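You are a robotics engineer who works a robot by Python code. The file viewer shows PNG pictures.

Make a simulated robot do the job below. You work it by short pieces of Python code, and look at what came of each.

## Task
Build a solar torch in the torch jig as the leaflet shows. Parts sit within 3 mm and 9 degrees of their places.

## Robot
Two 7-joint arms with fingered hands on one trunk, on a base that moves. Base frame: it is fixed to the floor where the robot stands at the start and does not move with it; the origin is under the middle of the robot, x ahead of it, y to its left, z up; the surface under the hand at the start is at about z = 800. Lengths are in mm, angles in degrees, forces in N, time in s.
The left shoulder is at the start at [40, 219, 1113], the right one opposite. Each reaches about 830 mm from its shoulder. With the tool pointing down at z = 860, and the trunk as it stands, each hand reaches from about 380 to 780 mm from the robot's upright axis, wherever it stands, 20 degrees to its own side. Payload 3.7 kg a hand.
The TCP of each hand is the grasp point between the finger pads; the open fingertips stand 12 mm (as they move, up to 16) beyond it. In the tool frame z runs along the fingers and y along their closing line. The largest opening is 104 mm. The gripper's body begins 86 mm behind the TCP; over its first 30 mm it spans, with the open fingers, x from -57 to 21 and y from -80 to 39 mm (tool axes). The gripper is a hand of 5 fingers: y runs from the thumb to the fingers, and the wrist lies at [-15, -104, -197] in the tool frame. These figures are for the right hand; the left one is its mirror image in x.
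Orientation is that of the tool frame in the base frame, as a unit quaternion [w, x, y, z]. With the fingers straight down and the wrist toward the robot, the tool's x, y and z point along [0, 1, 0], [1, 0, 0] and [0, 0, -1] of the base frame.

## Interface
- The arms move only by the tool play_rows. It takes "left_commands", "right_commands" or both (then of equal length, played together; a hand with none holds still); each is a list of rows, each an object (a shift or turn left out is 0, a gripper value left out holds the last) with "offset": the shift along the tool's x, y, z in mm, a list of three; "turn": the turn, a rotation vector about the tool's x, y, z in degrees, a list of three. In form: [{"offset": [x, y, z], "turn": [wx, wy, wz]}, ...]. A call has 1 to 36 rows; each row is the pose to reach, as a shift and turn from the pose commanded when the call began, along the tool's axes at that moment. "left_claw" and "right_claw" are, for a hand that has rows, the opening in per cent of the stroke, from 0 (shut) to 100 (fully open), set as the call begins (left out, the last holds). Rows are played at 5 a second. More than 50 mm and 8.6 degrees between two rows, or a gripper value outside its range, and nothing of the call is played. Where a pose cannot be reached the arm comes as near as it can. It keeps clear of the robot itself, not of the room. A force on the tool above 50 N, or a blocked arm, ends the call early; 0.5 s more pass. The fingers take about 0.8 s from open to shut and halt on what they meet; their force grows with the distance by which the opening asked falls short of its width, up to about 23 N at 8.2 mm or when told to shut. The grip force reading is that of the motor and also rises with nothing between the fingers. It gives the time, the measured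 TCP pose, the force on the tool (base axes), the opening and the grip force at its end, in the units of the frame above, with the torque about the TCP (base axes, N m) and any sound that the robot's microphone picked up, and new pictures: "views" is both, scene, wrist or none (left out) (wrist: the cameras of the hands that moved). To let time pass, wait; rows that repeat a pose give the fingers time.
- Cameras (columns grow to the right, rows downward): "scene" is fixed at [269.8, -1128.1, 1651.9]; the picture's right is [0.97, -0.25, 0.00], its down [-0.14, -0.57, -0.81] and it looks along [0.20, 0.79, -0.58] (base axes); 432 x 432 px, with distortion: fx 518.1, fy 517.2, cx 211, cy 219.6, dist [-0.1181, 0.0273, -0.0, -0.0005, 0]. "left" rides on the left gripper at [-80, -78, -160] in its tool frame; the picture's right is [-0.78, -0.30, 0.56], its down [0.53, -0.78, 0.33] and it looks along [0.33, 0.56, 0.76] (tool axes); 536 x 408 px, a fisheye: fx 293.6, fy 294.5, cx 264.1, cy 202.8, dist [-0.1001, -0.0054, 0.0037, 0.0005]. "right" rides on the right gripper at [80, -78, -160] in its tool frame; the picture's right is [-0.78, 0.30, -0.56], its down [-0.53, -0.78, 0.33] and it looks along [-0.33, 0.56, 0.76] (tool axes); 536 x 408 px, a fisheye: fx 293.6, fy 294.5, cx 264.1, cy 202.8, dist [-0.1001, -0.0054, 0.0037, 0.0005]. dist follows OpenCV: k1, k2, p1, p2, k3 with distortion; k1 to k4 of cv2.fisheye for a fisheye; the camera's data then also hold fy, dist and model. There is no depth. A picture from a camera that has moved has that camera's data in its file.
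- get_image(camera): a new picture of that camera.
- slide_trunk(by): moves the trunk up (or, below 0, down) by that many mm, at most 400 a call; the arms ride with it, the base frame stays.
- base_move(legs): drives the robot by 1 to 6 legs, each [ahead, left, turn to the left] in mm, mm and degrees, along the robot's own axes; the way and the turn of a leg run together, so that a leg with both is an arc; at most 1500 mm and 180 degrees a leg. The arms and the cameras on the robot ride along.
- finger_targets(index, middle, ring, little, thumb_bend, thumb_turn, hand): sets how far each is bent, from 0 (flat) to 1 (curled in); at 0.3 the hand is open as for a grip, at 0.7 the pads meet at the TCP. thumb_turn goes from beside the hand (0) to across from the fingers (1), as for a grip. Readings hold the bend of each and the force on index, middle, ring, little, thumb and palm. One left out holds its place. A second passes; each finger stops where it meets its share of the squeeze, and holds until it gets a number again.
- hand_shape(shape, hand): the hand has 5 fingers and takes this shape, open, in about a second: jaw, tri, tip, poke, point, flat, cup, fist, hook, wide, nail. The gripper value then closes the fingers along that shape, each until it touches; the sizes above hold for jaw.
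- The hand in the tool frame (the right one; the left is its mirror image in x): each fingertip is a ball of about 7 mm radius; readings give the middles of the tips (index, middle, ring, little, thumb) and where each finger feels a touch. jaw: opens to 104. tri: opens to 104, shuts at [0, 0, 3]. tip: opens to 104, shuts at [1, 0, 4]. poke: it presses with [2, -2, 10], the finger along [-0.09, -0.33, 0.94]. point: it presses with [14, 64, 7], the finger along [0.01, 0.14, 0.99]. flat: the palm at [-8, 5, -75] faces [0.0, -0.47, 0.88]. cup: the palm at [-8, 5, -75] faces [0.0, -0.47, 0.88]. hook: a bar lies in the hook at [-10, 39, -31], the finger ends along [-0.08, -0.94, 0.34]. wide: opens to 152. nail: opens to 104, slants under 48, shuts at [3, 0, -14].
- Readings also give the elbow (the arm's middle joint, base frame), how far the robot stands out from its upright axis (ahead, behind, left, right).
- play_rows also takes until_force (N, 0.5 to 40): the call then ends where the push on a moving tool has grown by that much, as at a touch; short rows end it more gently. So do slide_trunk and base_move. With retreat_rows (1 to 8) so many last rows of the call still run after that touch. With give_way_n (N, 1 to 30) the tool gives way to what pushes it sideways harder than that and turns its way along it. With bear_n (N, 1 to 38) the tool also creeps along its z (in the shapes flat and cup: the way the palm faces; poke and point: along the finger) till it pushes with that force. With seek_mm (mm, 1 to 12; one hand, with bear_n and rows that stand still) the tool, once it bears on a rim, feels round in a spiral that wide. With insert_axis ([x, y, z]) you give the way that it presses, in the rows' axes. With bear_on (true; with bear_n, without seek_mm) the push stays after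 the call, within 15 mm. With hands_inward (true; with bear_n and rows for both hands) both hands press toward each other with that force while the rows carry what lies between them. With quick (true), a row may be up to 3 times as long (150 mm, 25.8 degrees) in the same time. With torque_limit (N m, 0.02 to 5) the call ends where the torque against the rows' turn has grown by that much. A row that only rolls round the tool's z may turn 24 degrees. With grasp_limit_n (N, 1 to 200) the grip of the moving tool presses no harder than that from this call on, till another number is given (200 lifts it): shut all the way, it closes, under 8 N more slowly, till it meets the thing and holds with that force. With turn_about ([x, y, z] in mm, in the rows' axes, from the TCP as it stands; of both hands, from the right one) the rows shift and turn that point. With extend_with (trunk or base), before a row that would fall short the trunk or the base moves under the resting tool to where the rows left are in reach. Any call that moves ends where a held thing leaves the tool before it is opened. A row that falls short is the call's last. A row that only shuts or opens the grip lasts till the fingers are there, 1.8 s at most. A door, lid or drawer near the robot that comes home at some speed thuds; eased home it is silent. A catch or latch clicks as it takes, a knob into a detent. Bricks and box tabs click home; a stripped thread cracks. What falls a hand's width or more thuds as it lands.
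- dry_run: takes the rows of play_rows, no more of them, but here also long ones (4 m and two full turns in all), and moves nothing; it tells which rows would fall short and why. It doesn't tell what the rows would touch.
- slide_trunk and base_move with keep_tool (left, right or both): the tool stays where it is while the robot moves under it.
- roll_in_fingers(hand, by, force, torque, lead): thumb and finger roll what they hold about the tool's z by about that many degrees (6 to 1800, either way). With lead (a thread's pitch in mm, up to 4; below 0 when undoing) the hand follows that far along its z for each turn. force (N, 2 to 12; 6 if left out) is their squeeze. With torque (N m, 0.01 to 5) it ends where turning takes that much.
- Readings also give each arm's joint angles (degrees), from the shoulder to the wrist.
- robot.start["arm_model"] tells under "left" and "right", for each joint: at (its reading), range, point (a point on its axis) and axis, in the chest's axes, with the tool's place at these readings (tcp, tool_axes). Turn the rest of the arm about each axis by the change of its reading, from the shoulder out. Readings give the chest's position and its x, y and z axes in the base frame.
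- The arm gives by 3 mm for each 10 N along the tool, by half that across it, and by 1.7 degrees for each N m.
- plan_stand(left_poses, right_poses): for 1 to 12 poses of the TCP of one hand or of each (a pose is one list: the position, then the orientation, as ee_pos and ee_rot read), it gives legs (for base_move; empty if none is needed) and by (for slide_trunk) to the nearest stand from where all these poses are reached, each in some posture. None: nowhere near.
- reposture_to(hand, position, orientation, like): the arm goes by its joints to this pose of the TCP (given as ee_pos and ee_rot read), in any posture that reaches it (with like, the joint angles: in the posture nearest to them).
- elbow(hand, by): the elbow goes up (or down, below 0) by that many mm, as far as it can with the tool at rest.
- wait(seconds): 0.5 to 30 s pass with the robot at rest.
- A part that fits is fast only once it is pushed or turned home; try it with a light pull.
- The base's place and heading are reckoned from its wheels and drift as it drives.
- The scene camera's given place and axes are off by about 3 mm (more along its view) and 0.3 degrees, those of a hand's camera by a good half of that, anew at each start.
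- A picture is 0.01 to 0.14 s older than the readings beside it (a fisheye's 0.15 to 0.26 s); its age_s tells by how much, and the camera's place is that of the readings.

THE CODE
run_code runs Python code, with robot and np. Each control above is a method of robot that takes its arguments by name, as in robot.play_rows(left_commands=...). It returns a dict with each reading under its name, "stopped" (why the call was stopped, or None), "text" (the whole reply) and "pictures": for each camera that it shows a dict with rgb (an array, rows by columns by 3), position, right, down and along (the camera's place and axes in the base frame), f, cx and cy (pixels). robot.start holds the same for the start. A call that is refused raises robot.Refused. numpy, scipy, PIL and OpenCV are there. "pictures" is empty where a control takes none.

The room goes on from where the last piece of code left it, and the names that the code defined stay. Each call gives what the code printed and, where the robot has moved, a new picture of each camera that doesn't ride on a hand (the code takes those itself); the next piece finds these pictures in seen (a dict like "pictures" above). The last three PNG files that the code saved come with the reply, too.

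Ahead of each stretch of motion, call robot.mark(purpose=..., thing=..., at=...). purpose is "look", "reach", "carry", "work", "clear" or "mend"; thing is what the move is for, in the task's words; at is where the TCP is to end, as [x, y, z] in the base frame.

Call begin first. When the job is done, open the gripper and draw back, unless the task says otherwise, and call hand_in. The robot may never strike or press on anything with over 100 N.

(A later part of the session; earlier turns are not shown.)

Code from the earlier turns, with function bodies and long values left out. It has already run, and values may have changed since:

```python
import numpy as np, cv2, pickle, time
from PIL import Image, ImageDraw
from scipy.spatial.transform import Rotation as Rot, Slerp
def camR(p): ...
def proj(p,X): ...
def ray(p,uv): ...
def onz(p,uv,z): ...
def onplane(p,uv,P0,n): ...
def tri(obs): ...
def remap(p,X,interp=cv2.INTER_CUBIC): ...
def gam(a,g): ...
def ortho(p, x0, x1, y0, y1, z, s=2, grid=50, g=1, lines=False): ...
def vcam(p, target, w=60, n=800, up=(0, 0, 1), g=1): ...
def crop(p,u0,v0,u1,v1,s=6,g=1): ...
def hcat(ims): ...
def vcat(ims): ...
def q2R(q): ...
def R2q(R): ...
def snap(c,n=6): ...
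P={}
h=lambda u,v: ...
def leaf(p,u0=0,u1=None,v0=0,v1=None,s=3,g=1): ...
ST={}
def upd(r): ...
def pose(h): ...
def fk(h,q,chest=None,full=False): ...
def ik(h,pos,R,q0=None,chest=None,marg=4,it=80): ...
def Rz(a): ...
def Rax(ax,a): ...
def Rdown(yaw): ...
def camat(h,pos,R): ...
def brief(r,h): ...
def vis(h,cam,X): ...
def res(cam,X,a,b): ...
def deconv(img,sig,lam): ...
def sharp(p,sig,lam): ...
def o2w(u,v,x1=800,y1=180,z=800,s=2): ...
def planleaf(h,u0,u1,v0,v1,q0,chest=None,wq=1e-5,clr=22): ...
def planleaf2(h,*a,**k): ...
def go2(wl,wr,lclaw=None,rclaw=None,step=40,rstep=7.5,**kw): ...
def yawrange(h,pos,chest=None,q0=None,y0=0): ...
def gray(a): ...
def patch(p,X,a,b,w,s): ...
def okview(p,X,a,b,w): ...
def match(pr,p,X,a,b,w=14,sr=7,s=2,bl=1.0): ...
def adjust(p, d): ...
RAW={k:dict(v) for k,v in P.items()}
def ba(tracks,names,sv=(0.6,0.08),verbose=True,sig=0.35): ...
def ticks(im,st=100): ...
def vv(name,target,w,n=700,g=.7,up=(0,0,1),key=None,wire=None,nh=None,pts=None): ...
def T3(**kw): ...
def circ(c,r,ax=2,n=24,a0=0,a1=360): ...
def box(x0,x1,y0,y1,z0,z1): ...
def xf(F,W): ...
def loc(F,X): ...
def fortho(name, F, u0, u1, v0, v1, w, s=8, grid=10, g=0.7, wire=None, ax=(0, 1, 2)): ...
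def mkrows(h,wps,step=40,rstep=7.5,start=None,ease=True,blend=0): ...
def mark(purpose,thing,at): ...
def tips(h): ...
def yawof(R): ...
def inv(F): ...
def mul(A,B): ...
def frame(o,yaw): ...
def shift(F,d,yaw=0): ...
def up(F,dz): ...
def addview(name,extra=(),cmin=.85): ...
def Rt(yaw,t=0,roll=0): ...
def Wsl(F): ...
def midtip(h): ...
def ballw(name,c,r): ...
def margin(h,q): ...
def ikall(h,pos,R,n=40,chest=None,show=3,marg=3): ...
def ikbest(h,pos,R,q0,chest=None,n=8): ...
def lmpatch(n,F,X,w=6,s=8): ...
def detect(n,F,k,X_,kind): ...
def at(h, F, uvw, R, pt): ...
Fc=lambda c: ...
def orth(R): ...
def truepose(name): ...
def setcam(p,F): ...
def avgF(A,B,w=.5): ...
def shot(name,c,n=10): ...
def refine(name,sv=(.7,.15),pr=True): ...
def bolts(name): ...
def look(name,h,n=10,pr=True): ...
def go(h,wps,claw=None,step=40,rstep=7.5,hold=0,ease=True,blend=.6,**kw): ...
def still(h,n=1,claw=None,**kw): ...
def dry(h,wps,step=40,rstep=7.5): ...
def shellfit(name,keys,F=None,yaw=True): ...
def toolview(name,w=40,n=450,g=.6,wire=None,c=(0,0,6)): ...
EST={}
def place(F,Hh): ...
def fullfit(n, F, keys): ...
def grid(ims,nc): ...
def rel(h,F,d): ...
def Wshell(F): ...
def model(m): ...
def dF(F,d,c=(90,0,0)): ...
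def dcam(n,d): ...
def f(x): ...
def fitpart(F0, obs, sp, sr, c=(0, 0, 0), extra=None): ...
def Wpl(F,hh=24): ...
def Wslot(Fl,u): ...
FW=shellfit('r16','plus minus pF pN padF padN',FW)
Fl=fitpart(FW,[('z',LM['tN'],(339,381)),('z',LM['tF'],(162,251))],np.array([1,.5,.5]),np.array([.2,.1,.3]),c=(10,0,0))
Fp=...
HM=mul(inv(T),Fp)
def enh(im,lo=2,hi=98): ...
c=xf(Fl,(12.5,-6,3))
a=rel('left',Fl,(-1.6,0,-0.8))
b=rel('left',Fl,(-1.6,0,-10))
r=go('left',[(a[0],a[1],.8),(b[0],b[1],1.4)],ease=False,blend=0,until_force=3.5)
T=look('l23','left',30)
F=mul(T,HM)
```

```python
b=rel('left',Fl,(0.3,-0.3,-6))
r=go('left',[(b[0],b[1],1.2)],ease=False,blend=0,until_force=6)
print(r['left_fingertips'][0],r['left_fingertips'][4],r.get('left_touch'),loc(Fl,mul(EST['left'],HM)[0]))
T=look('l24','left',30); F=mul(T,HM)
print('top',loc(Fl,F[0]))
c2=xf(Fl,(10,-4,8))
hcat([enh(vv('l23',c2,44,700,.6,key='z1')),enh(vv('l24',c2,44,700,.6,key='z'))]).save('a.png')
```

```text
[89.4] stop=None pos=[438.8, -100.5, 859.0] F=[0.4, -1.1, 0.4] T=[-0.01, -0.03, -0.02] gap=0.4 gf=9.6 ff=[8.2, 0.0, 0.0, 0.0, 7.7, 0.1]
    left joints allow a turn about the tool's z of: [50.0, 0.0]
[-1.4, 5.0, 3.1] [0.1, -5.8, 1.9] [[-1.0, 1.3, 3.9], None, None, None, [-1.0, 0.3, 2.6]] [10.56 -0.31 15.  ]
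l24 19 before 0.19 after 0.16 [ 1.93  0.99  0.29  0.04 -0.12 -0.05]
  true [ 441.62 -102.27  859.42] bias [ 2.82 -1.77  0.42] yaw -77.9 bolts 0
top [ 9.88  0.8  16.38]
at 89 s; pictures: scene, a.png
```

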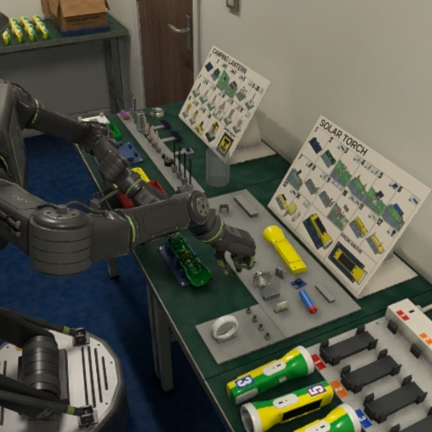

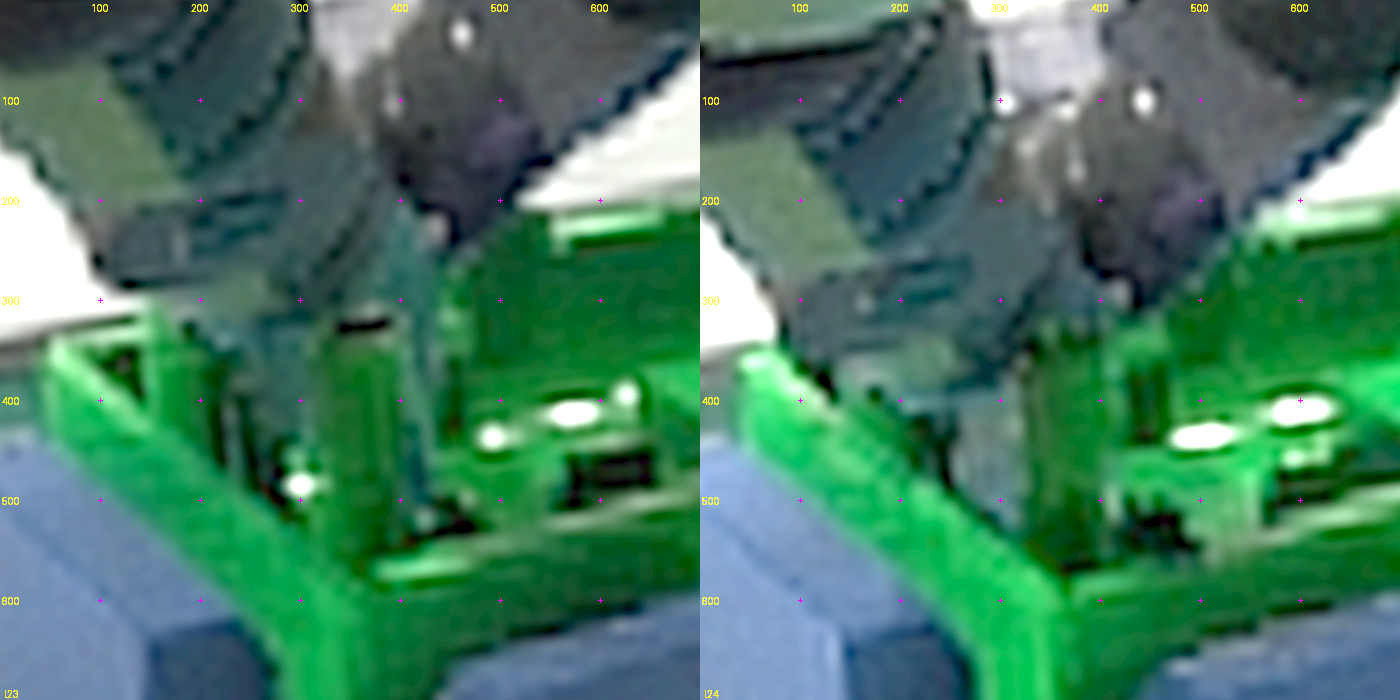

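```python
b=rel('left',Fl,(0.6,-0.6,-7.5))
r=go('left',[(b[0],b[1],1.5)],ease=False,blend=0,until_force=4)
print(r['left_fingertips'][0],r['left_fingertips'][4],r.get('left_touch'),loc(Fl,mul(EST['left'],HM)[0]))
T=look('l25','left',20); F=mul(T,HM)
print('top',loc(Fl,F[0]))
hcat([enh(vv('l24',c2,44,700,.6,key='z1')),enh(vv('l25',c2,44,700,.6,key='z'))]).save('a.png')
```

```text
[90.8] stop=None pos=[438.7, -100.0, 854.5] F=[0.3, -2.5, 3.0] T=[-0.03, 0.03, -0.03] gap=0.5 gf=9.2 ff=[10.0, 0.0, 0.0, 0.1, 6.7, 0.0]
    left hand out of reach, approached as far as the arm can: row 5 (row 5: joint 5, 7 at its end (1 is at the shoulder); short by 3.0 mm and 0.0 degrees) | left joints allow a turn about the tool's z of: [50.0, 0.0]
[-1.0, 6.1, 4.1] [-0.2, -5.3, 1.3] [[-0.6, 1.7, 4.0], None, None, None, [-1.9, 0.3, 2.3]] [10.08 -0.02  9.19]
l25 12 before 1.86 after 0.25 [ 0.36  0.31 -0.46 -0.04  0.35  0.08]
  true [ 440.34 -101.17  854.19] bias [ 1.64 -1.17 -0.31] yaw -78.1 bolts 0
top [ 8.55 -0.25 11.15]
at 91 s; pictures: scene, a.png
```

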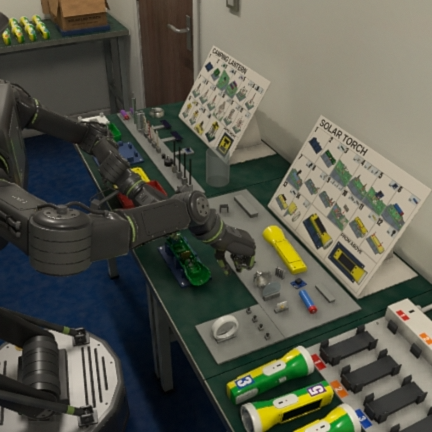

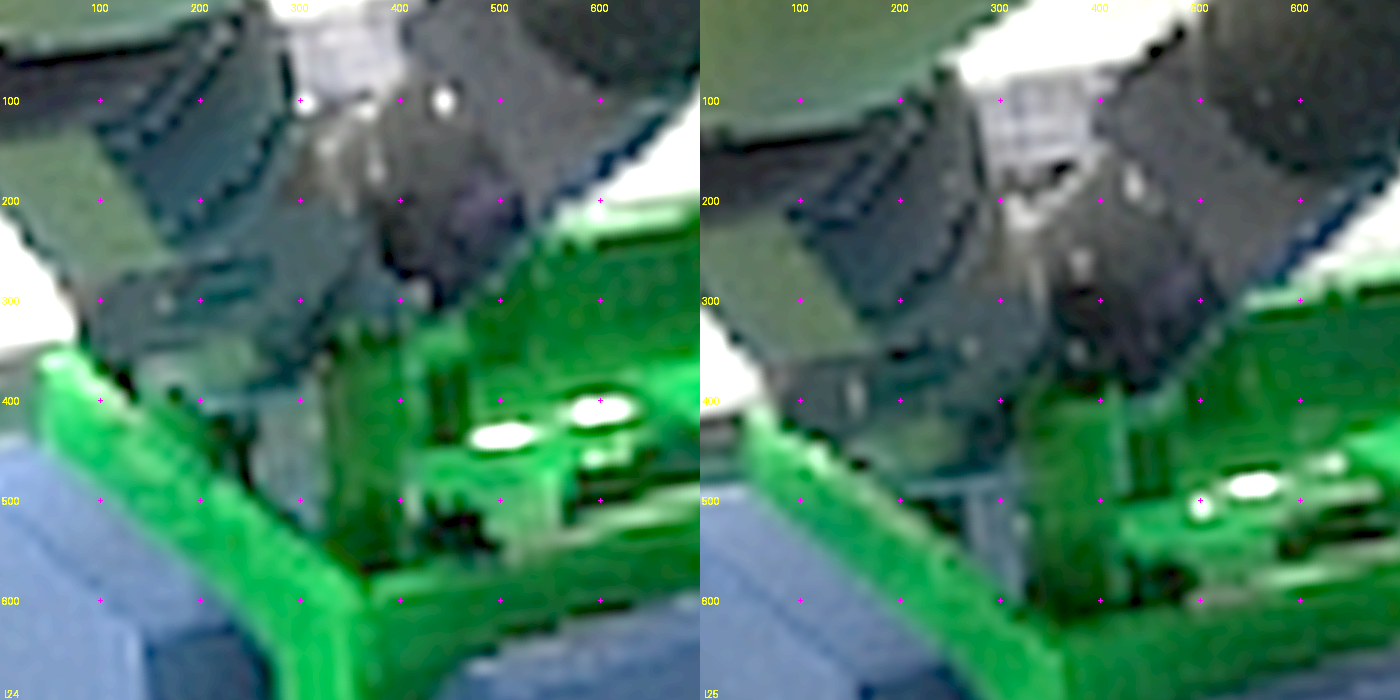

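```python
mark('clear','steel spring contact',EST['left'][0]+[0,0,40])
r=still('left',1,claw=12)
p0,R0=EST['left']
r=go('left',[(p0+[0,0,14],R0,6),(p0+[0,0,40],Rt(-78,4,30),14)],blend=.3,hold=1)
T=look('l26','left',20); look('r18','right',12); FW=shellfit('r18','plus minus pF pN padF padN',FW); Fl=shellfit('l26','pF pN tF tN',FW,yaw=False)
hcat([vv('l26',xf(Fl,(14,0,3)),50,700,.5,key='zz',wire=Wpl(shift(Fl,(12.6,0,10.7)))+Wshell(Fl)),vv('l26',xf(Fl,(14,0,3)),50,700,.5,key='z')]).save('a.png')
vv('l26',xf(Fl,(65,0,0)),170,1400,.5,nh=700,wire=Wpl(shift(Fl,(82.75,0,10.7)))+Wshell(Fl)).save('b.png')
```

```text
[92.1] stop=None pos=[440.5, -98.5, 854.3] F=[-0.4, 0.5, 1.6] T=[-0.03, 0.01, 0.0] gap=13.4 gf=0.0 ff=[0.0, 0.1, 0.0, 0.0, 1.7, 0.0]
    left joints allow a turn about the tool's z of: [50.0, 0.0]
   tips [-1.5, 10.8, 3.2] [0.3, -12.1, 2.1] touch [None, None, None, None, [-2.6, -15.3, 10.9]] meanF [0.22, -1.79, 2.04]
[93.8] stop=None pos=[441.1, -98.5, 892.4] F=[0.7, 0.3, 0.4] T=[0.01, 0.0, 0.0] gap=10.0 gf=0.0 ff=[0.0, 0.0, 0.1, 0.0, 0.0, 0.1]
    left joints allow a turn about the tool's z of: [20.0, -20.0]
l26 30 before 0.53 after 0.21 [ 1.83  1.16  0.31  0.02 -0.01 -0.17]
  true [442.63 -99.9  893.6 ] bias [ 1.53 -1.4   1.2 ] yaw -77.6 bolts 3
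r18 61 before 0.58 after 0.09 [-0.81 -0.32 -0.34 -0.05  0.02 -0.02]
  true [ 535.1  -305.45  891.59] bias [ 0.8  -1.75  0.79] yaw 4.8 bolts 0
r18 shell at [-0.87 -1.02 -1.72] yaw 0.23 {'plus': [-0.1, 0.2], 'minus': [-0.0, -0.0], 'pF': [0.0, -0.1], 'pN': [0.1, -0.0], 'padF': [0.1, -0.1], 'padN': [-0.4, 0.2]}
l26 shell at [-0.5  -0.9  -1.72] yaw 0.23 {'pF': [0.6, -0.5], 'pN': [0.0, 0.2], 'tF': [-0.2, -0.1], 'tN': [0.0, 0.2]}
at 94 s; pictures: scene, a.png, b.png
```

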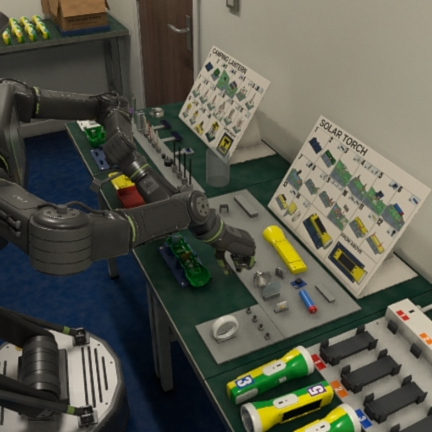

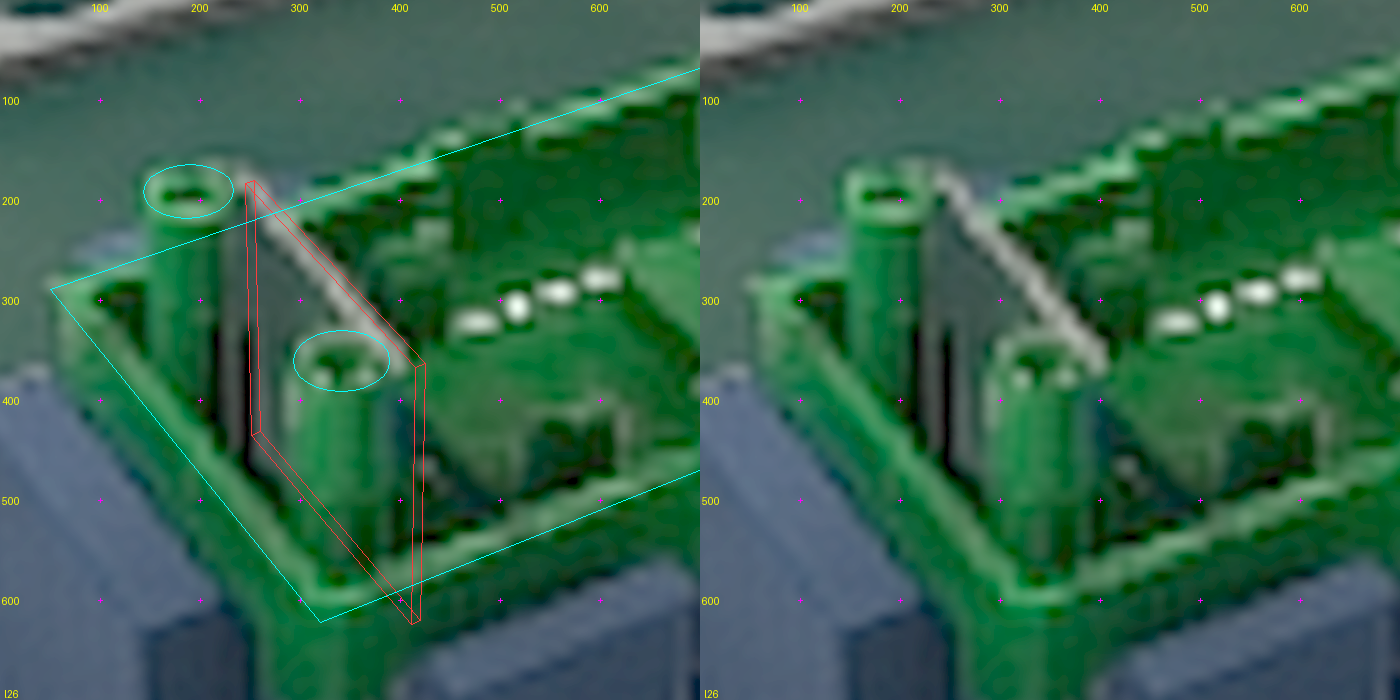

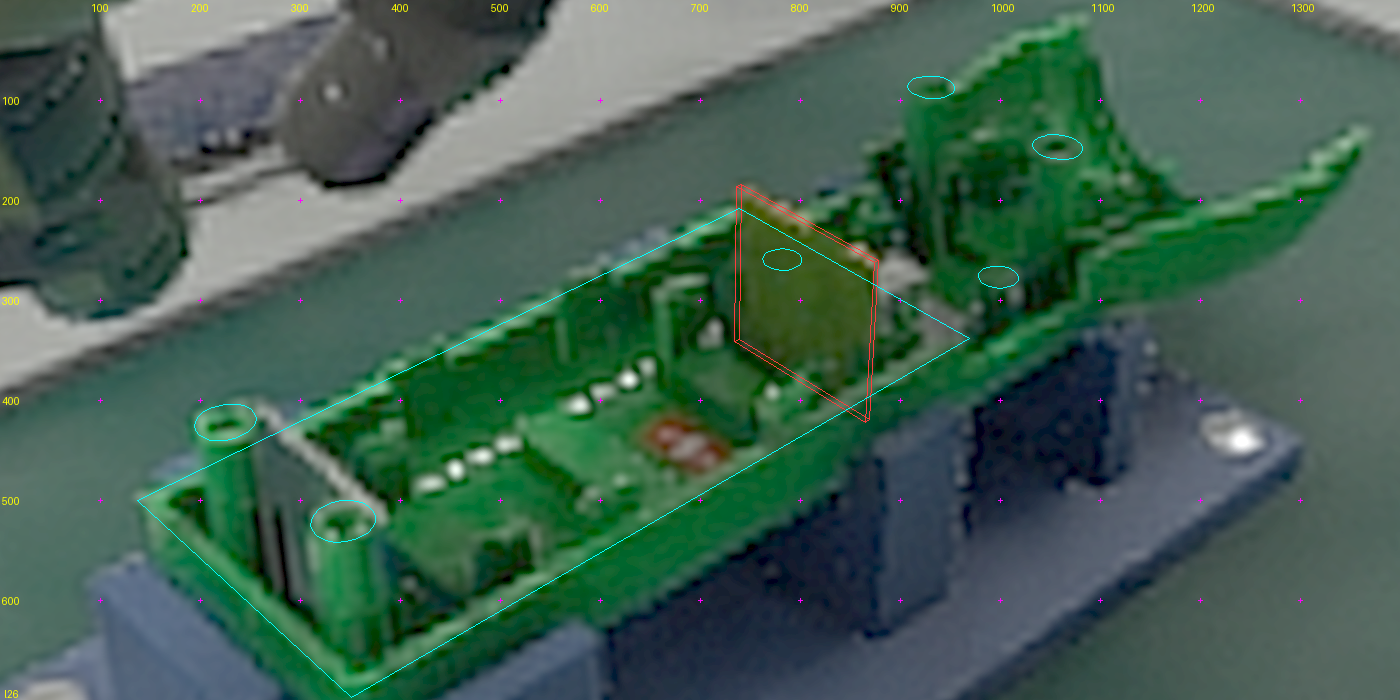

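```python
mark('clear','steel spring contact',(600,45,880))
r=go('left',[((470,-50,905),Rt(-60,2,24)),((600,45,880),Rt(2))],hold=1,claw=45)
T=look('l27','left',16)
for n in['r2','r2b']: addview(n); refine(n)
cB=(698,-299,812)
hcat([vv(n,cB,48,466,.6,(1,0,0) if n[0]=='r' else (0,0,1)) for n in('r2b','r14','l4')]).save('a.png')
hcat([vv(n,cB,48,466,.6,(0,0,1)) for n in('r7','l7','s2')]).save('b.png')
for roll in(-20,-10,0,10,20):
    print(roll,Rt(20,0,roll)[:,2],[ (y,ikbest('right',(702,-299,820),Rt(y,0,roll),[75,35,-75,50,-110,50,-160],n=5)) for y in(10,20)])
```

```text
[96.7] stop=None pos=[599.0, 45.9, 880.7] F=[-0.1, 0.4, -0.2] T=[0.0, -0.01, -0.01] gap=46.6 gf=0.1 ff=[0.1, 0.0, 0.0, 0.1, 0.1, 0.1]
    left joints allow a turn about the tool's z of: [40.0, -80.0]
l27 35 before 0.49 after 0.20 [-0.01 -1.37 -0.84  0.04 -0.08  0.12]
  true [597.76  45.15 881.06] bias [-1.24 -0.75  0.36] yaw 1.9 bolts 1
r2 49 before 0.56 after 0.21 [-0.44 -0.07  0.02  0.09 -0.01 -0.11]
r2b 50 before 0.59 after 0.19 [ 0.19 -0.34 -0.3   0.08  0.05 -0.09]
-20 [ 0.12 -0.32 -0.94] [(10, (16, [80, 30, -95, 53, -125, 47, -156])), (20, (5, [84, 31, -106, 54, -111, 37, -167]))]
-10 [ 0.06 -0.16 -0.98] [(10, (8, [83, 31, -103, 49, -104, 40, -164])), (20, None)]
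0 [ 0.  0. -1.] [(10, None), (20, None)]
10 [-0.06  0.16 -0.98] [(10, None), (20, None)]
20 [-0.12  0.32 -0.94] [(10, None), (20, None)]
at 97 s; pictures: scene, a.png, b.png
```

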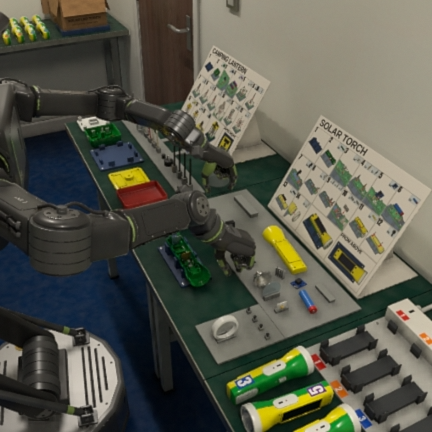

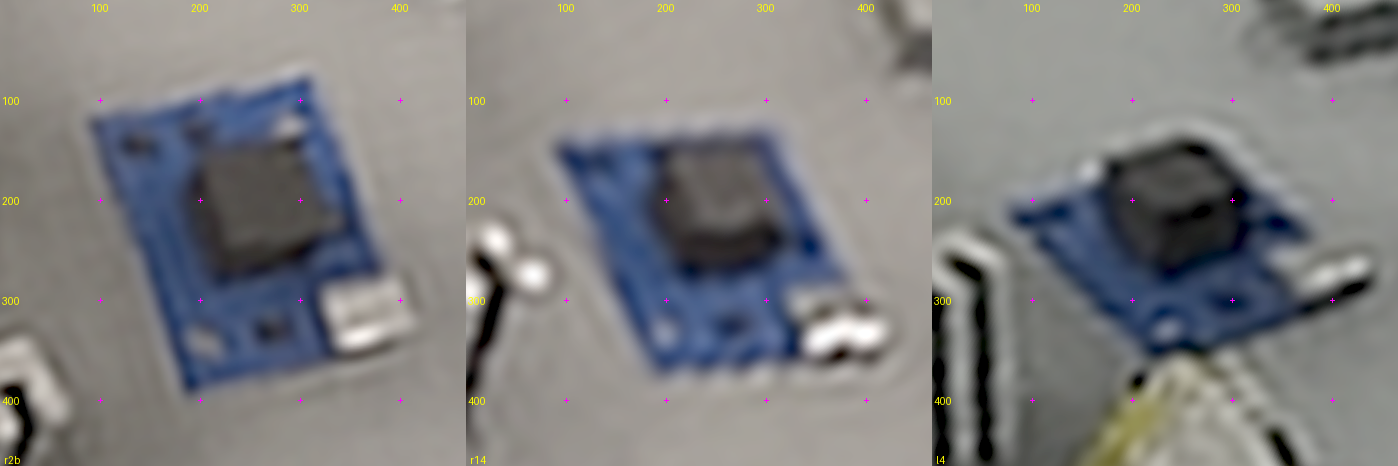

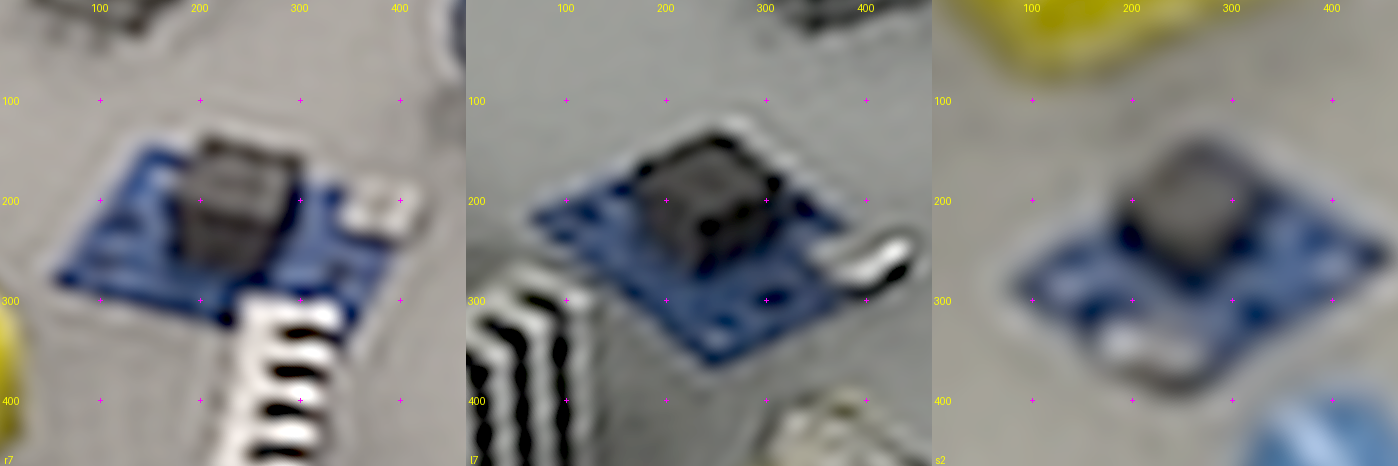

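```python
B={}
for k,o in dict(FL=dict(r2b=(88,120),r14=(85,143),l4=(68,217),r7=(50,283),l7=(62,217)),NL=dict(r2b=(187,397),r14=(190,375),l7=(247,370),r7=(342,348)),FR=dict(r2b=(310,73),r14=(305,128),r7=(145,145)),
   hN=dict(r2b=(206,341),r14=(198,331),l4=(235,328)),hF=dict(r2b=(288,126),r7=(160,180)),
   top=dict(r2b=(265,188),r14=(252,181),l4=(243,178),r7=(245,172),l7=(240,180)),usb=dict(r2b=(368,313),r14=(378,328),r7=(382,203))).items():
    B[k],e=T3(**o); print(k,B[k],e)
d1=B['FL']-B['NL']; d2=B['FR']-B['FL']; d3=B['hF']-B['hN']
print(np.linalg.norm(d1),np.degrees(np.arctan2(d1[1],d1[0])),np.linalg.norm(d2),np.degrees(np.arctan2(d2[1],d2[0])),d3)
FB=frame(np.r_[(B['NL']+B['FR'])[:2]/2,808.5],(np.degrees(np.arctan2(d1[1],d1[0]))-90+np.degrees(np.arctan2(d2[1],d2[0])))/2)
for k in B: print(k,loc(FB,B[k]))
```

```text
FL [ 710.7  -284.11  808.1 ] [4.8, 3.41, 4.69, 6.02, 2.52]
NL [ 680.49 -295.23  808.48] [1.93, 3.39, 4.16, 2.03]
FR [ 719.71 -308.49  808.08] [5.82, 4.03, 8.8]
hN [ 687.51 -297.02  807.55] [3.12, 4.19, 1.11]
hF [ 714.97 -306.8   805.73] [1.11, 1.11]
top [ 698.79 -300.19  818.57] [11.98, 9.79, 4.39, 10.86, 5.42]
usb [ 691.23 -314.84  809.64] [7.78, 5.56, 3.5]
32.190112794553094 20.206182653757185 25.994592803751043 -69.71081766340545 [27.46 -9.79 -1.81]
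FL [-12.99  16.08  -0.4 ]
NL [-13.01 -16.1   -0.02]
FR [13.01 16.1  -0.42]
hN [ -8.9  -10.13  -0.95]
hF [ 9.78 12.24 -2.77]
top [-2.03 -0.65 10.07]
usb [  9.11 -12.82   1.14]
at 97 s; pictures: none, as the robot has not moved
```

```python
def Wbd(F): return xf(F,box(-13,13,-16,16,0,0)+box(-7.5,3.5,-6.1,4.9,0,10)+[circ((-8.9,-11,0),1.7),circ((8.9,11,0),1.7)]+box(5,13,-17,-9,3,3))
FB=(FB[0]+[0,0,-.3],FB[1])
Rb=Rt(19,0,-22); PINR=np.array([0.4,-0.3,3.3])
gp=xf(FB,(-1.7,-0.6,7.6))-Rb@PINR
mark('reach','blue circuit board',gp)
w=[(gp+[-40,0,72],Rt(15,0,-18)),(gp+[-4,0,52],Rb,25),(gp+[0,0,20],Rb,15)]
dry('right',w+[(gp,Rb)])
r=go('right',w,claw=22,hold=1)
T=look('r19','right',16)
tp=xf(T,np.array(ST['right_fingertips'])[[0,4]]); print(loc(FB,tp))
hcat([vv('r19',xf(FB,(0,0,12)),70,700,.7,wire=Wbd(FB)+[ballw('r19',c,7) for c in tp]),vv('r19',xf(FB,(0,0,3)),48,700,.6,key='z')]).save('a.png')
Image.fromarray(gam(P['r19']['rgb'],.8)).resize((1072,816),Image.BICUBIC).save('b.png')
```

```text
9 rows: every row is in reach
right fingertips at the last pose, as now bent (base frame): [[711.0, -295.0, 814.0], [692.0, -291.0, 866.0], [693.0, -303.0, 879.0], [695.0, -311.0, 890.0], [687.0, -304.0, 816.0]]
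[99.7] stop=None pos=[698.3, -298.7, 839.0] F=[-0.5, -1.1, -0.9] T=[0.01, 0.02, -0.03] gap=22.0 gf=0.1 ff=[0.1, 0.0, 0.0, 0.0, 0.0, 0.0]
    right joints allow a turn about the tool's z of: [80.0, 0.0]
r19 63 before 0.84 after 0.19 [ 0.5   0.83 -0.19  0.03  0.06 -0.01]
  true [ 699.41 -298.82  839.09] bias [ 1.11 -0.12  0.09] yaw 18.9 bolts 0
[[ -1.2   19.07  27.48]
 [ -2.32 -18.52  27.62]]
at 100 s; pictures: scene, a.png, b.png
```

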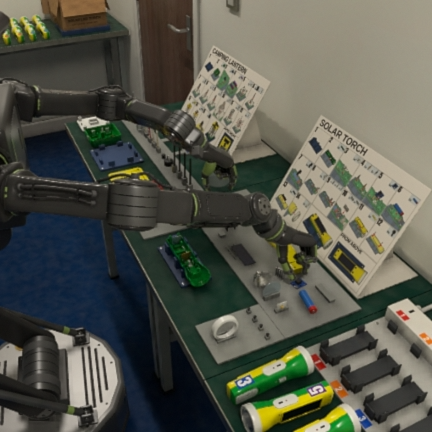

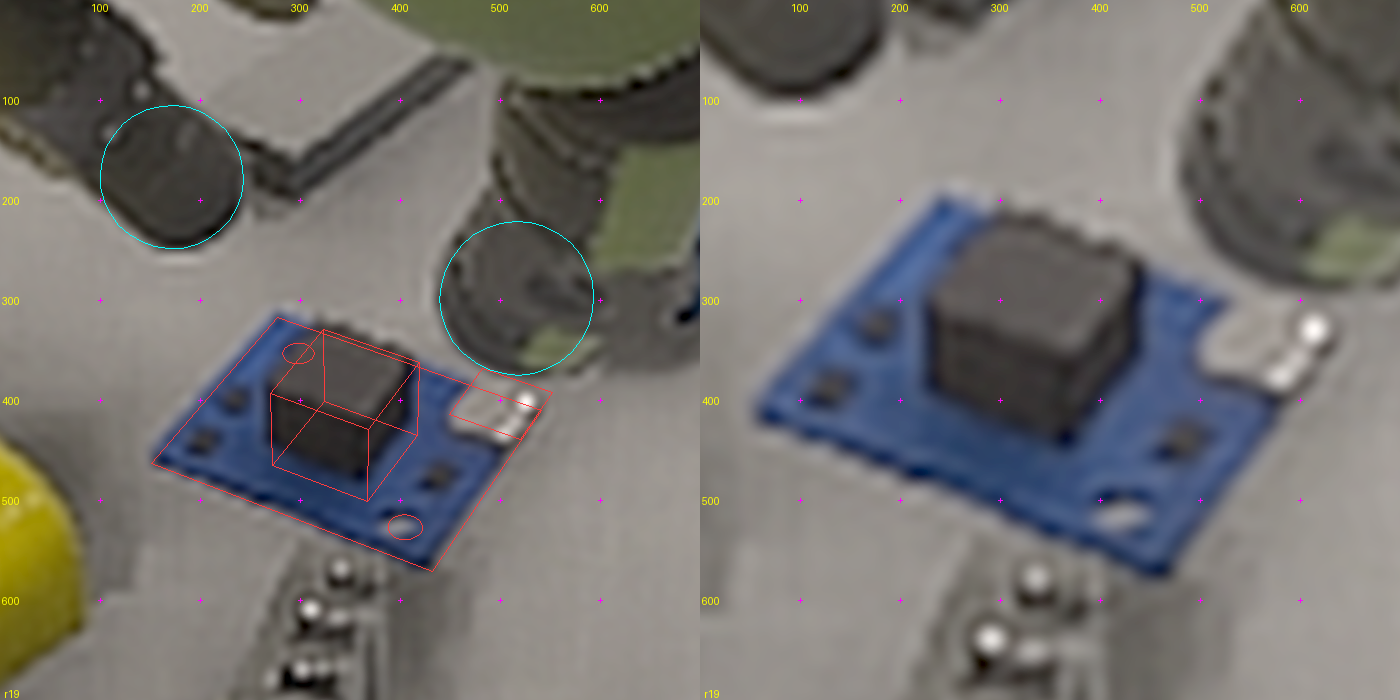

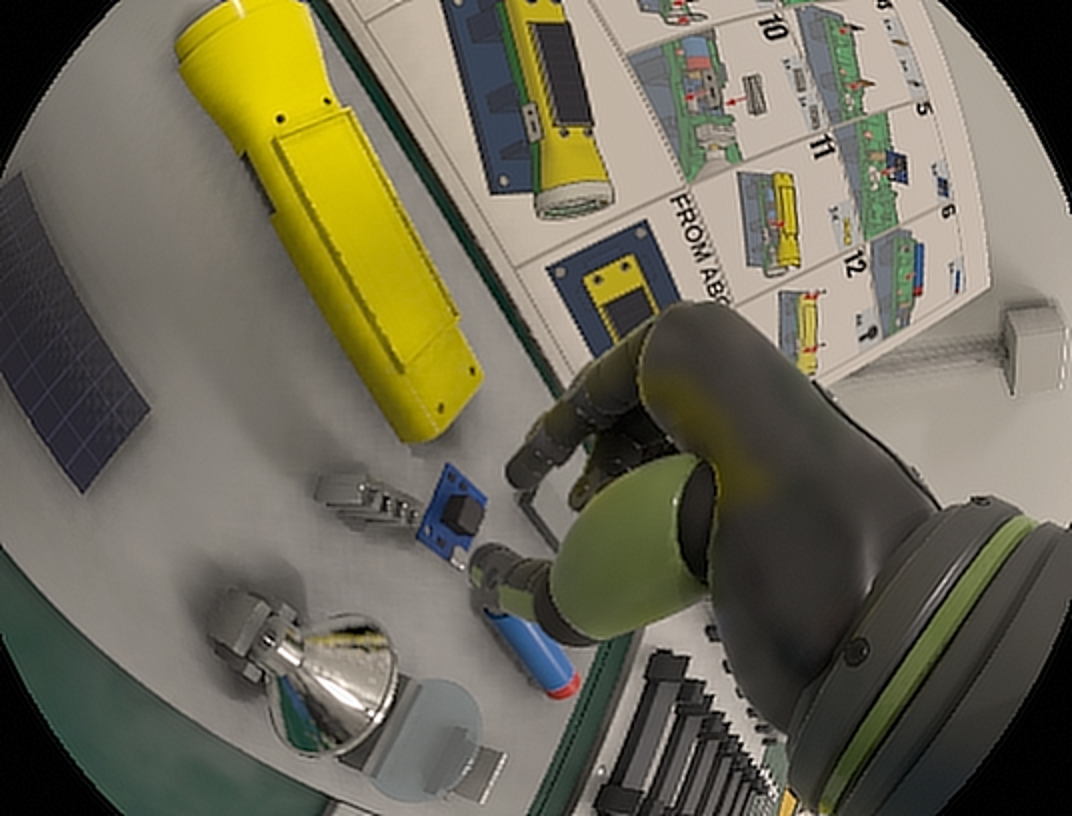

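```python
def Wbd(F): return xf(F,box(-13,13,-16,16,0,0)+box(-5.7,4.7,-5.6,4.8,0,9.3)+[circ((-8.9,-11,0),1.7),circ((8.9,11,0),1.7)]+box(5,13,-17,-9,3,3))
vv('r19',xf(FB,(0,0,3)),48,700,.6,key='z')
FB=fitpart(FB,[('z',(-13,16,0),(55,408)),('z',(-13,-16,0),(465,567)),('z',(13,16,0),(243,193)),('z',(-8.9,-11,0),(421,509))],np.array([1,1,.3]),np.array([.1,.1,2]))
gp=xf(FB,(-0.3,-0.4,7.3))-Rb@PINR
r=go('right',[(gp+[0,0,9],Rb,7),(gp,Rb,5)],blend=.3)
r=still('right',1,claw=0,grasp_limit_n=7)
T=look('r20','right',8); HB=mul(inv((gp,Rb)),FB)
a=vv('r20',xf(FB,(0,0,3)),50,700,.6,wire=Wbd(mul(T,HB)))
p0,R0=EST['right']
tgt=place(shift(FW,(98.85,0,-1.6)),HB); print(tgt[0],yawof(tgt[1]))
mark('carry','blue circuit board',tgt[0])
r=go('right',[(p0+[0,0,22],R0,12)],hold=0); print(r['right_fingertips'][0],r['right_fingertips'][4],r.get('right_touch'))
T=look('r21','right',8)
hcat([a,vv('r21',mul(T,HB)[0],50,700,.6,wire=Wbd(mul(T,HB)))]).save('a.png')
```

```text
fit [ 0.84  0.68  0.02 -0.01  0.   -0.95] res [-0.3 -0.1 -0.   0.4 -0.  -0.   0.4 -0.2]
[101.3] stop=None pos=[699.7, -301.6, 818.0] F=[0.8, -0.3, 1.9] T=[0.01, 0.03, -0.01] gap=20.4 gf=0.0 ff=[0.1, 0.1, 0.0, 0.0, 1.6, 0.1]
    right joints allow a turn about the tool's z of: [80.0, 0.0]
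[102.2] stop=None pos=[699.9, -301.5, 818.2] F=[-0.2, -0.2, 2.3] T=[-0.03, -0.05, 0.02] gap=9.8 gf=4.8 ff=[6.2, 0.0, 0.0, 0.0, 6.3, 0.0]
    right joints allow a turn about the tool's z of: [80.0, 0.0]
   tips [-0.1, 14.2, 5.4] [-2.2, -14.7, 2.6] touch [[1.1, 14.8, 12.0], None, None, None, [-8.4, -16.4, 10.8]] meanF [0.07, 0.28, 2.04]
r20 64 before 1.49 after 0.28 [-0.89 -0.24 -0.47 -0.09 -0.01  0.08]
  true [ 700.47 -302.21  819.48] bias [ 0.57 -0.71  1.28] yaw 19.0 bolts 0
[ 457.37 -188.74  851.49] 10.232808009644115
[103.5] stop=None pos=[700.3, -302.3, 839.9] F=[0.1, -0.1, -0.2] T=[0.01, -0.03, 0.0] gap=11.7 gf=3.2 ff=[2.5, 0.0, 0.0, 0.0, 2.6, 0.0]
    right joints allow a turn about the tool's z of: [80.0, 0.0]
[0.7, 12.9, 5.0] [-1.1, -11.6, 3.1] [[-0.5, 7.3, 3.7], None, None, None, [0.1, -5.5, 3.3]]
r21 62 before 0.67 after 0.17 [-0.2   0.23  0.47  0.08  0.04  0.03]
  true [ 700.9  -302.73  840.31] bias [ 0.6  -0.43  0.41] yaw 18.9 bolts 0
at 104 s; pictures: scene, a.png
```

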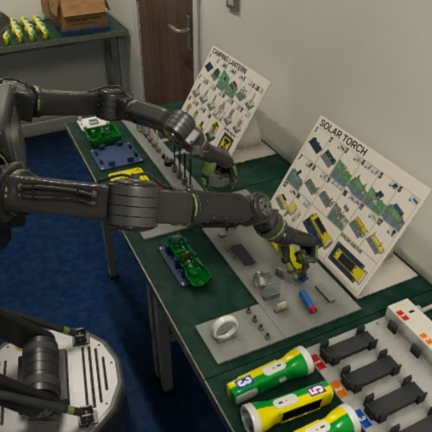

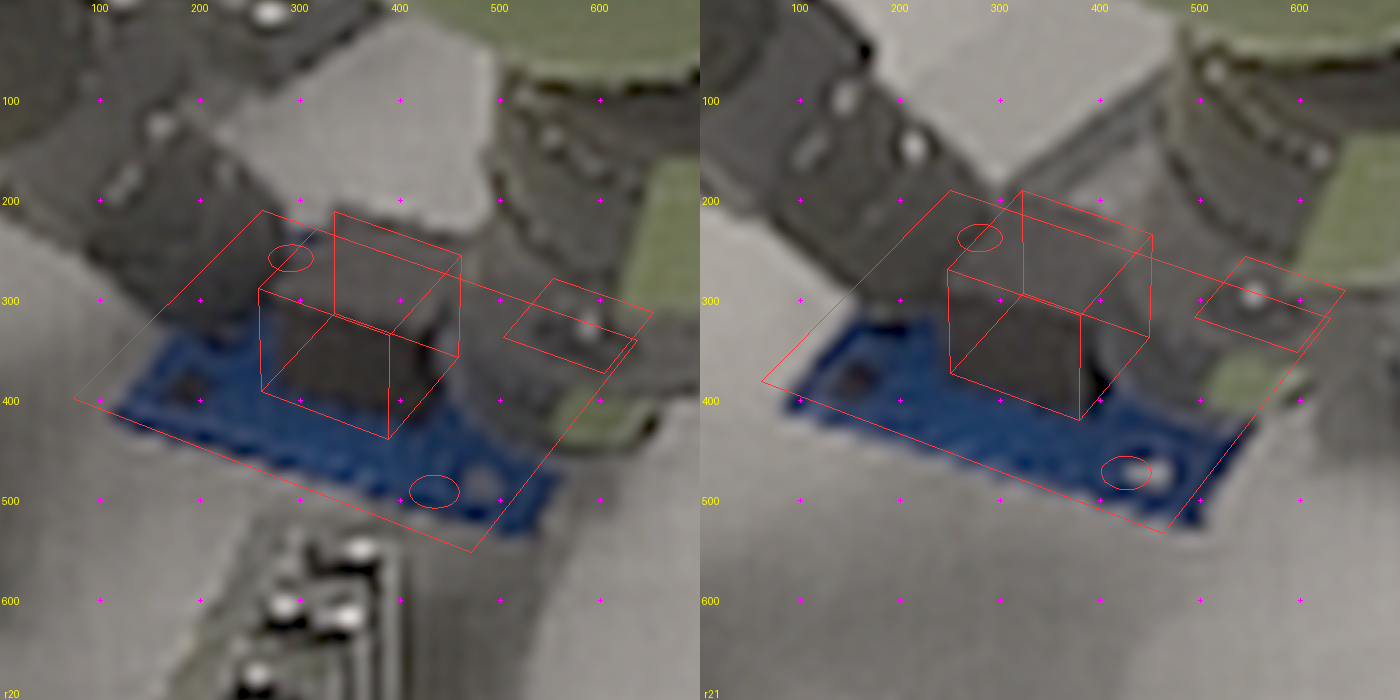

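```python
HB=mul(HB,(np.array([0.3,-2.2,0]),Rz(3)))
tgt=place(shift(FW,(98.85,0,-1.6)),HB)
p0,R0=EST['right']
r=go('right',[(p0+[-5,0,25],R0,15),(p0+[-45,15,55],R0,30),(tgt[0]+[30,-12,48],tgt[1]),(tgt[0]+[0,0,40],tgt[1],18),(tgt[0]+[0,0,22],tgt[1],10)],hold=1,blend=.4,claw=0,grasp_limit_n=7)
print(r['right_fingertips'][0],r['right_fingertips'][4],r.get('right_touch'))
T=look('r22','right',24); Fl=shellfit('r22','minus tF tN pN',FW); F=mul(T,HB); print(loc(Fl,F[0]))
def Wpins(F): return [(w,(255,255,0)) for w in xf(F,[circ((89.9,-11,-3.1),2.6),circ((107.8,11,-3.1),2.6),np.array([(89.9,-11,-3.1),(89.9,-11,3)]),np.array([(107.8,11,-3.1),(107.8,11,3)])])]
hcat([vv('r22',xf(F,(0,0,-10)),70,700,.55,key='zz',wire=Wbd(F)+Wpins(Fl)+Wshell(Fl)),vv('r22',xf(F,(0,0,0)),48,700,.55,key='z')]).save('a.png')
Image.fromarray(gam(P['r22']['rgb'],.7)).resize((1072,816),Image.BICUBIC).save('b.png')
fortho('r22',Fl,-12,120,-30,30,0,10,10,g=.6,wire=Wpl(shift(Fl,(11.8,0,10.7)))).save('c.png')
```

```text
[106.4] stop=None pos=[456.8, -187.5, 873.8] F=[-0.4, 0.0, 0.3] T=[0.01, 0.03, 0.02] gap=11.8 gf=3.0 ff=[2.3, 0.0, 0.1, 0.0, 2.5, 0.0]
    right joints allow a turn about the tool's z of: [300.0, -50.0]
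[0.7, 12.9, 5.0] [-0.9, -12.7, 2.3] [[-0.3, 7.3, 4.1], None, None, None, [0.3, -6.5, 3.4]]
r22 117 before 1.51 after 0.20 [-1.97  0.06 -0.77 -0.11 -0.01  0.01]
  true [ 458.28 -189.38  875.32] bias [ 1.48 -1.88  1.52] yaw 7.3 bolts 3
r22 shell at [-0.7   0.25 -1.72] yaw 1.27 {'minus': [-0.1, -0.4], 'tF': [0.0, 0.1], 'tN': [-0.4, -0.0], 'pN': [1.0, 0.2]}
[99.62 -3.25 22.23]
at 106 s; pictures: scene, a.png, b.png, c.png
```

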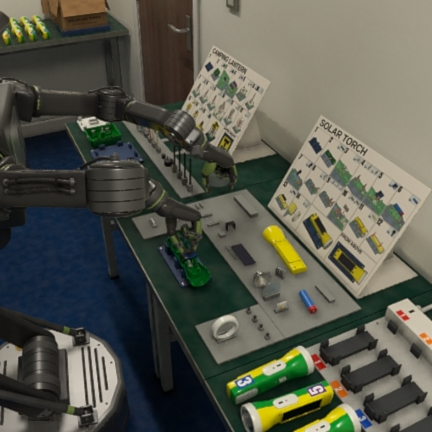

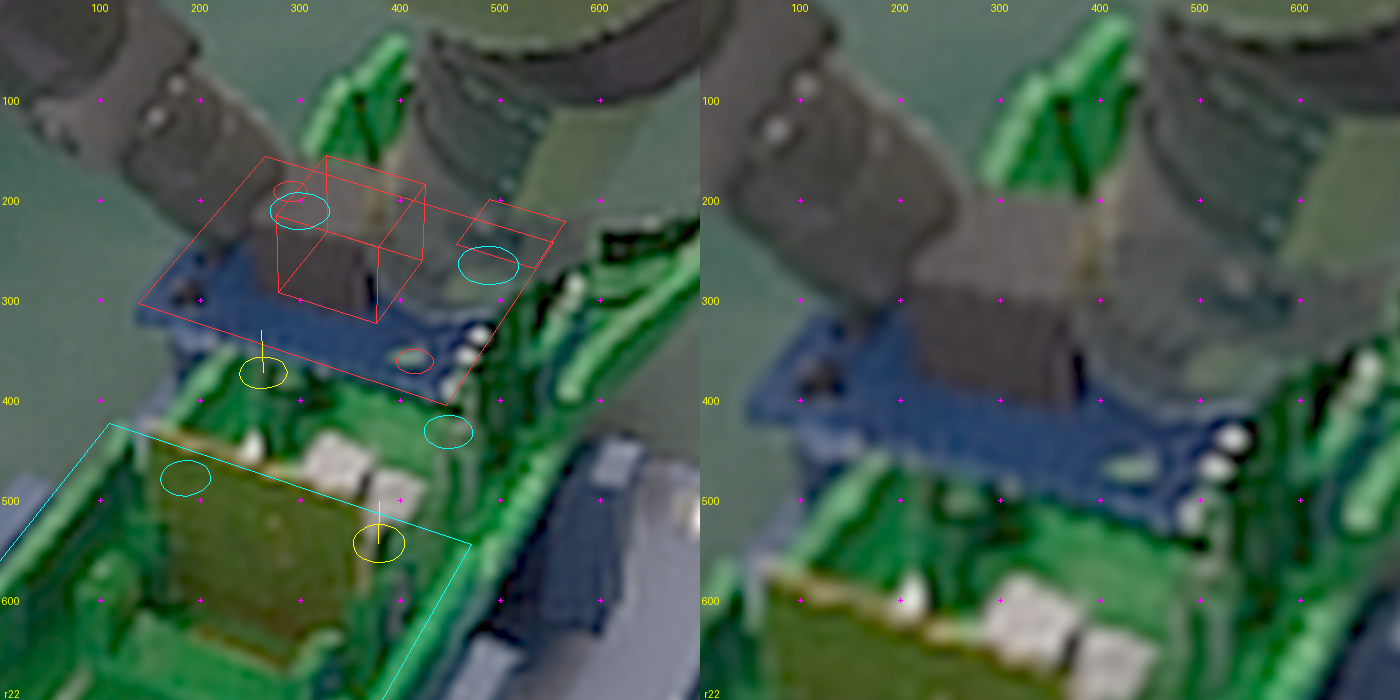

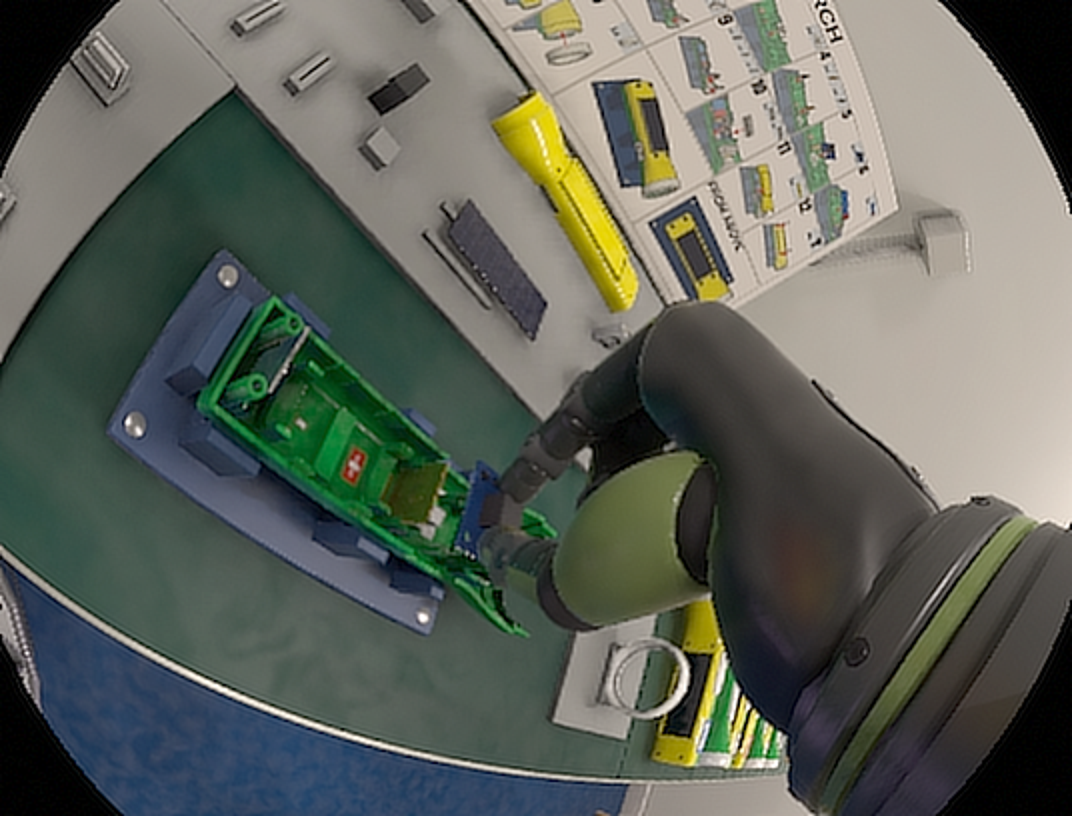

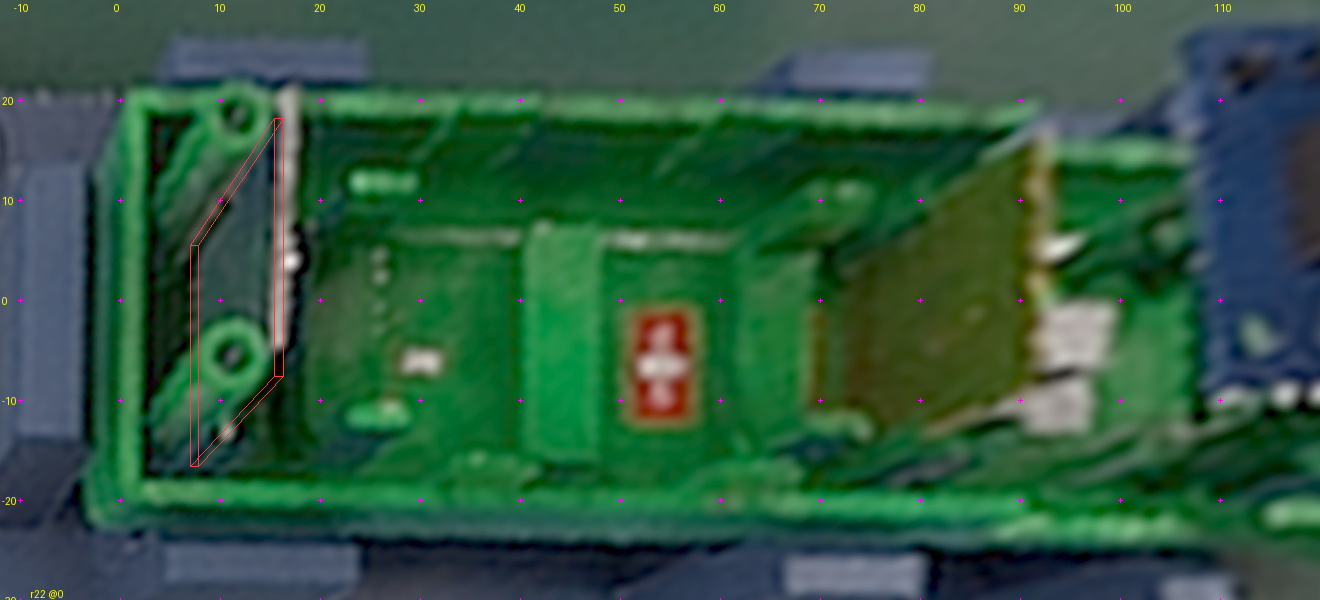

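```python
Fl=shellfit('r22','plus minus tF tN',FW)
Fb=fitpart(F,[('z',(-13,16,0),(45,408)),('z',(-13,-16,0),(497,524)),('z',(-8.9,-11,0),(434,466)),('z',(-5.7,4.8,9.3),(210,285)),('z',(-5.7,-5.6,9.3),(366,303)),('z',(-5.7,4.8,0),(222,375)),('z',(-5.7,-5.6,0),(365,408)),('z',(4.7,4.8,9.3),(275,190))],np.array([1,1.5,1]),np.array([8,15,8]),c=(0,0,7))
print(loc(Fl,Fb[0]),Rot.from_matrix(Fl[1].T@Fb[1]).as_rotvec(degrees=True))
a=vv('r22',xf(F,(0,0,0)),48,700,.55,key='zz',wire=Wbd(Fb))
F26=shellfit('l26','pF pN tF tN',FW,yaw=False)
b=vv('r22',xf(Fl,(12,0,5)),44,700,.55,key='m1'); c_=vv('l26',xf(F26,(12,0,5)),44,700,.55,key='m2')
hcat([a,b]).save('a.png'); c_.save('b.png')
```

```text
r22 shell at [-0.76 -0.86 -1.72] yaw 0.20 {'plus': [0.1, -0.0], 'minus': [-0.0, 0.0], 'tF': [0.0, -0.0], 'tN': [0.0, -0.0]}
fit [-0.13  2.31 -0.21 -0.56 -4.34  6.41] res [-0.8  0.6 -0.7 -0.2 -0.  -0.3  0.6 -0.5  0.1  0.5  0.4  0.3  0.5  0.2 -0.1 -0.7]
[100.14   0.69  22.04] [-0.31 -4.4   6.48]
l26 shell at [-0.5  -0.9  -1.72] yaw 0.23 {'pF': [0.6, -0.5], 'pN': [0.0, 0.2], 'tF': [-0.2, -0.1], 'tN': [0.0, 0.2]}
at 106 s; pictures: a.png, b.png
```

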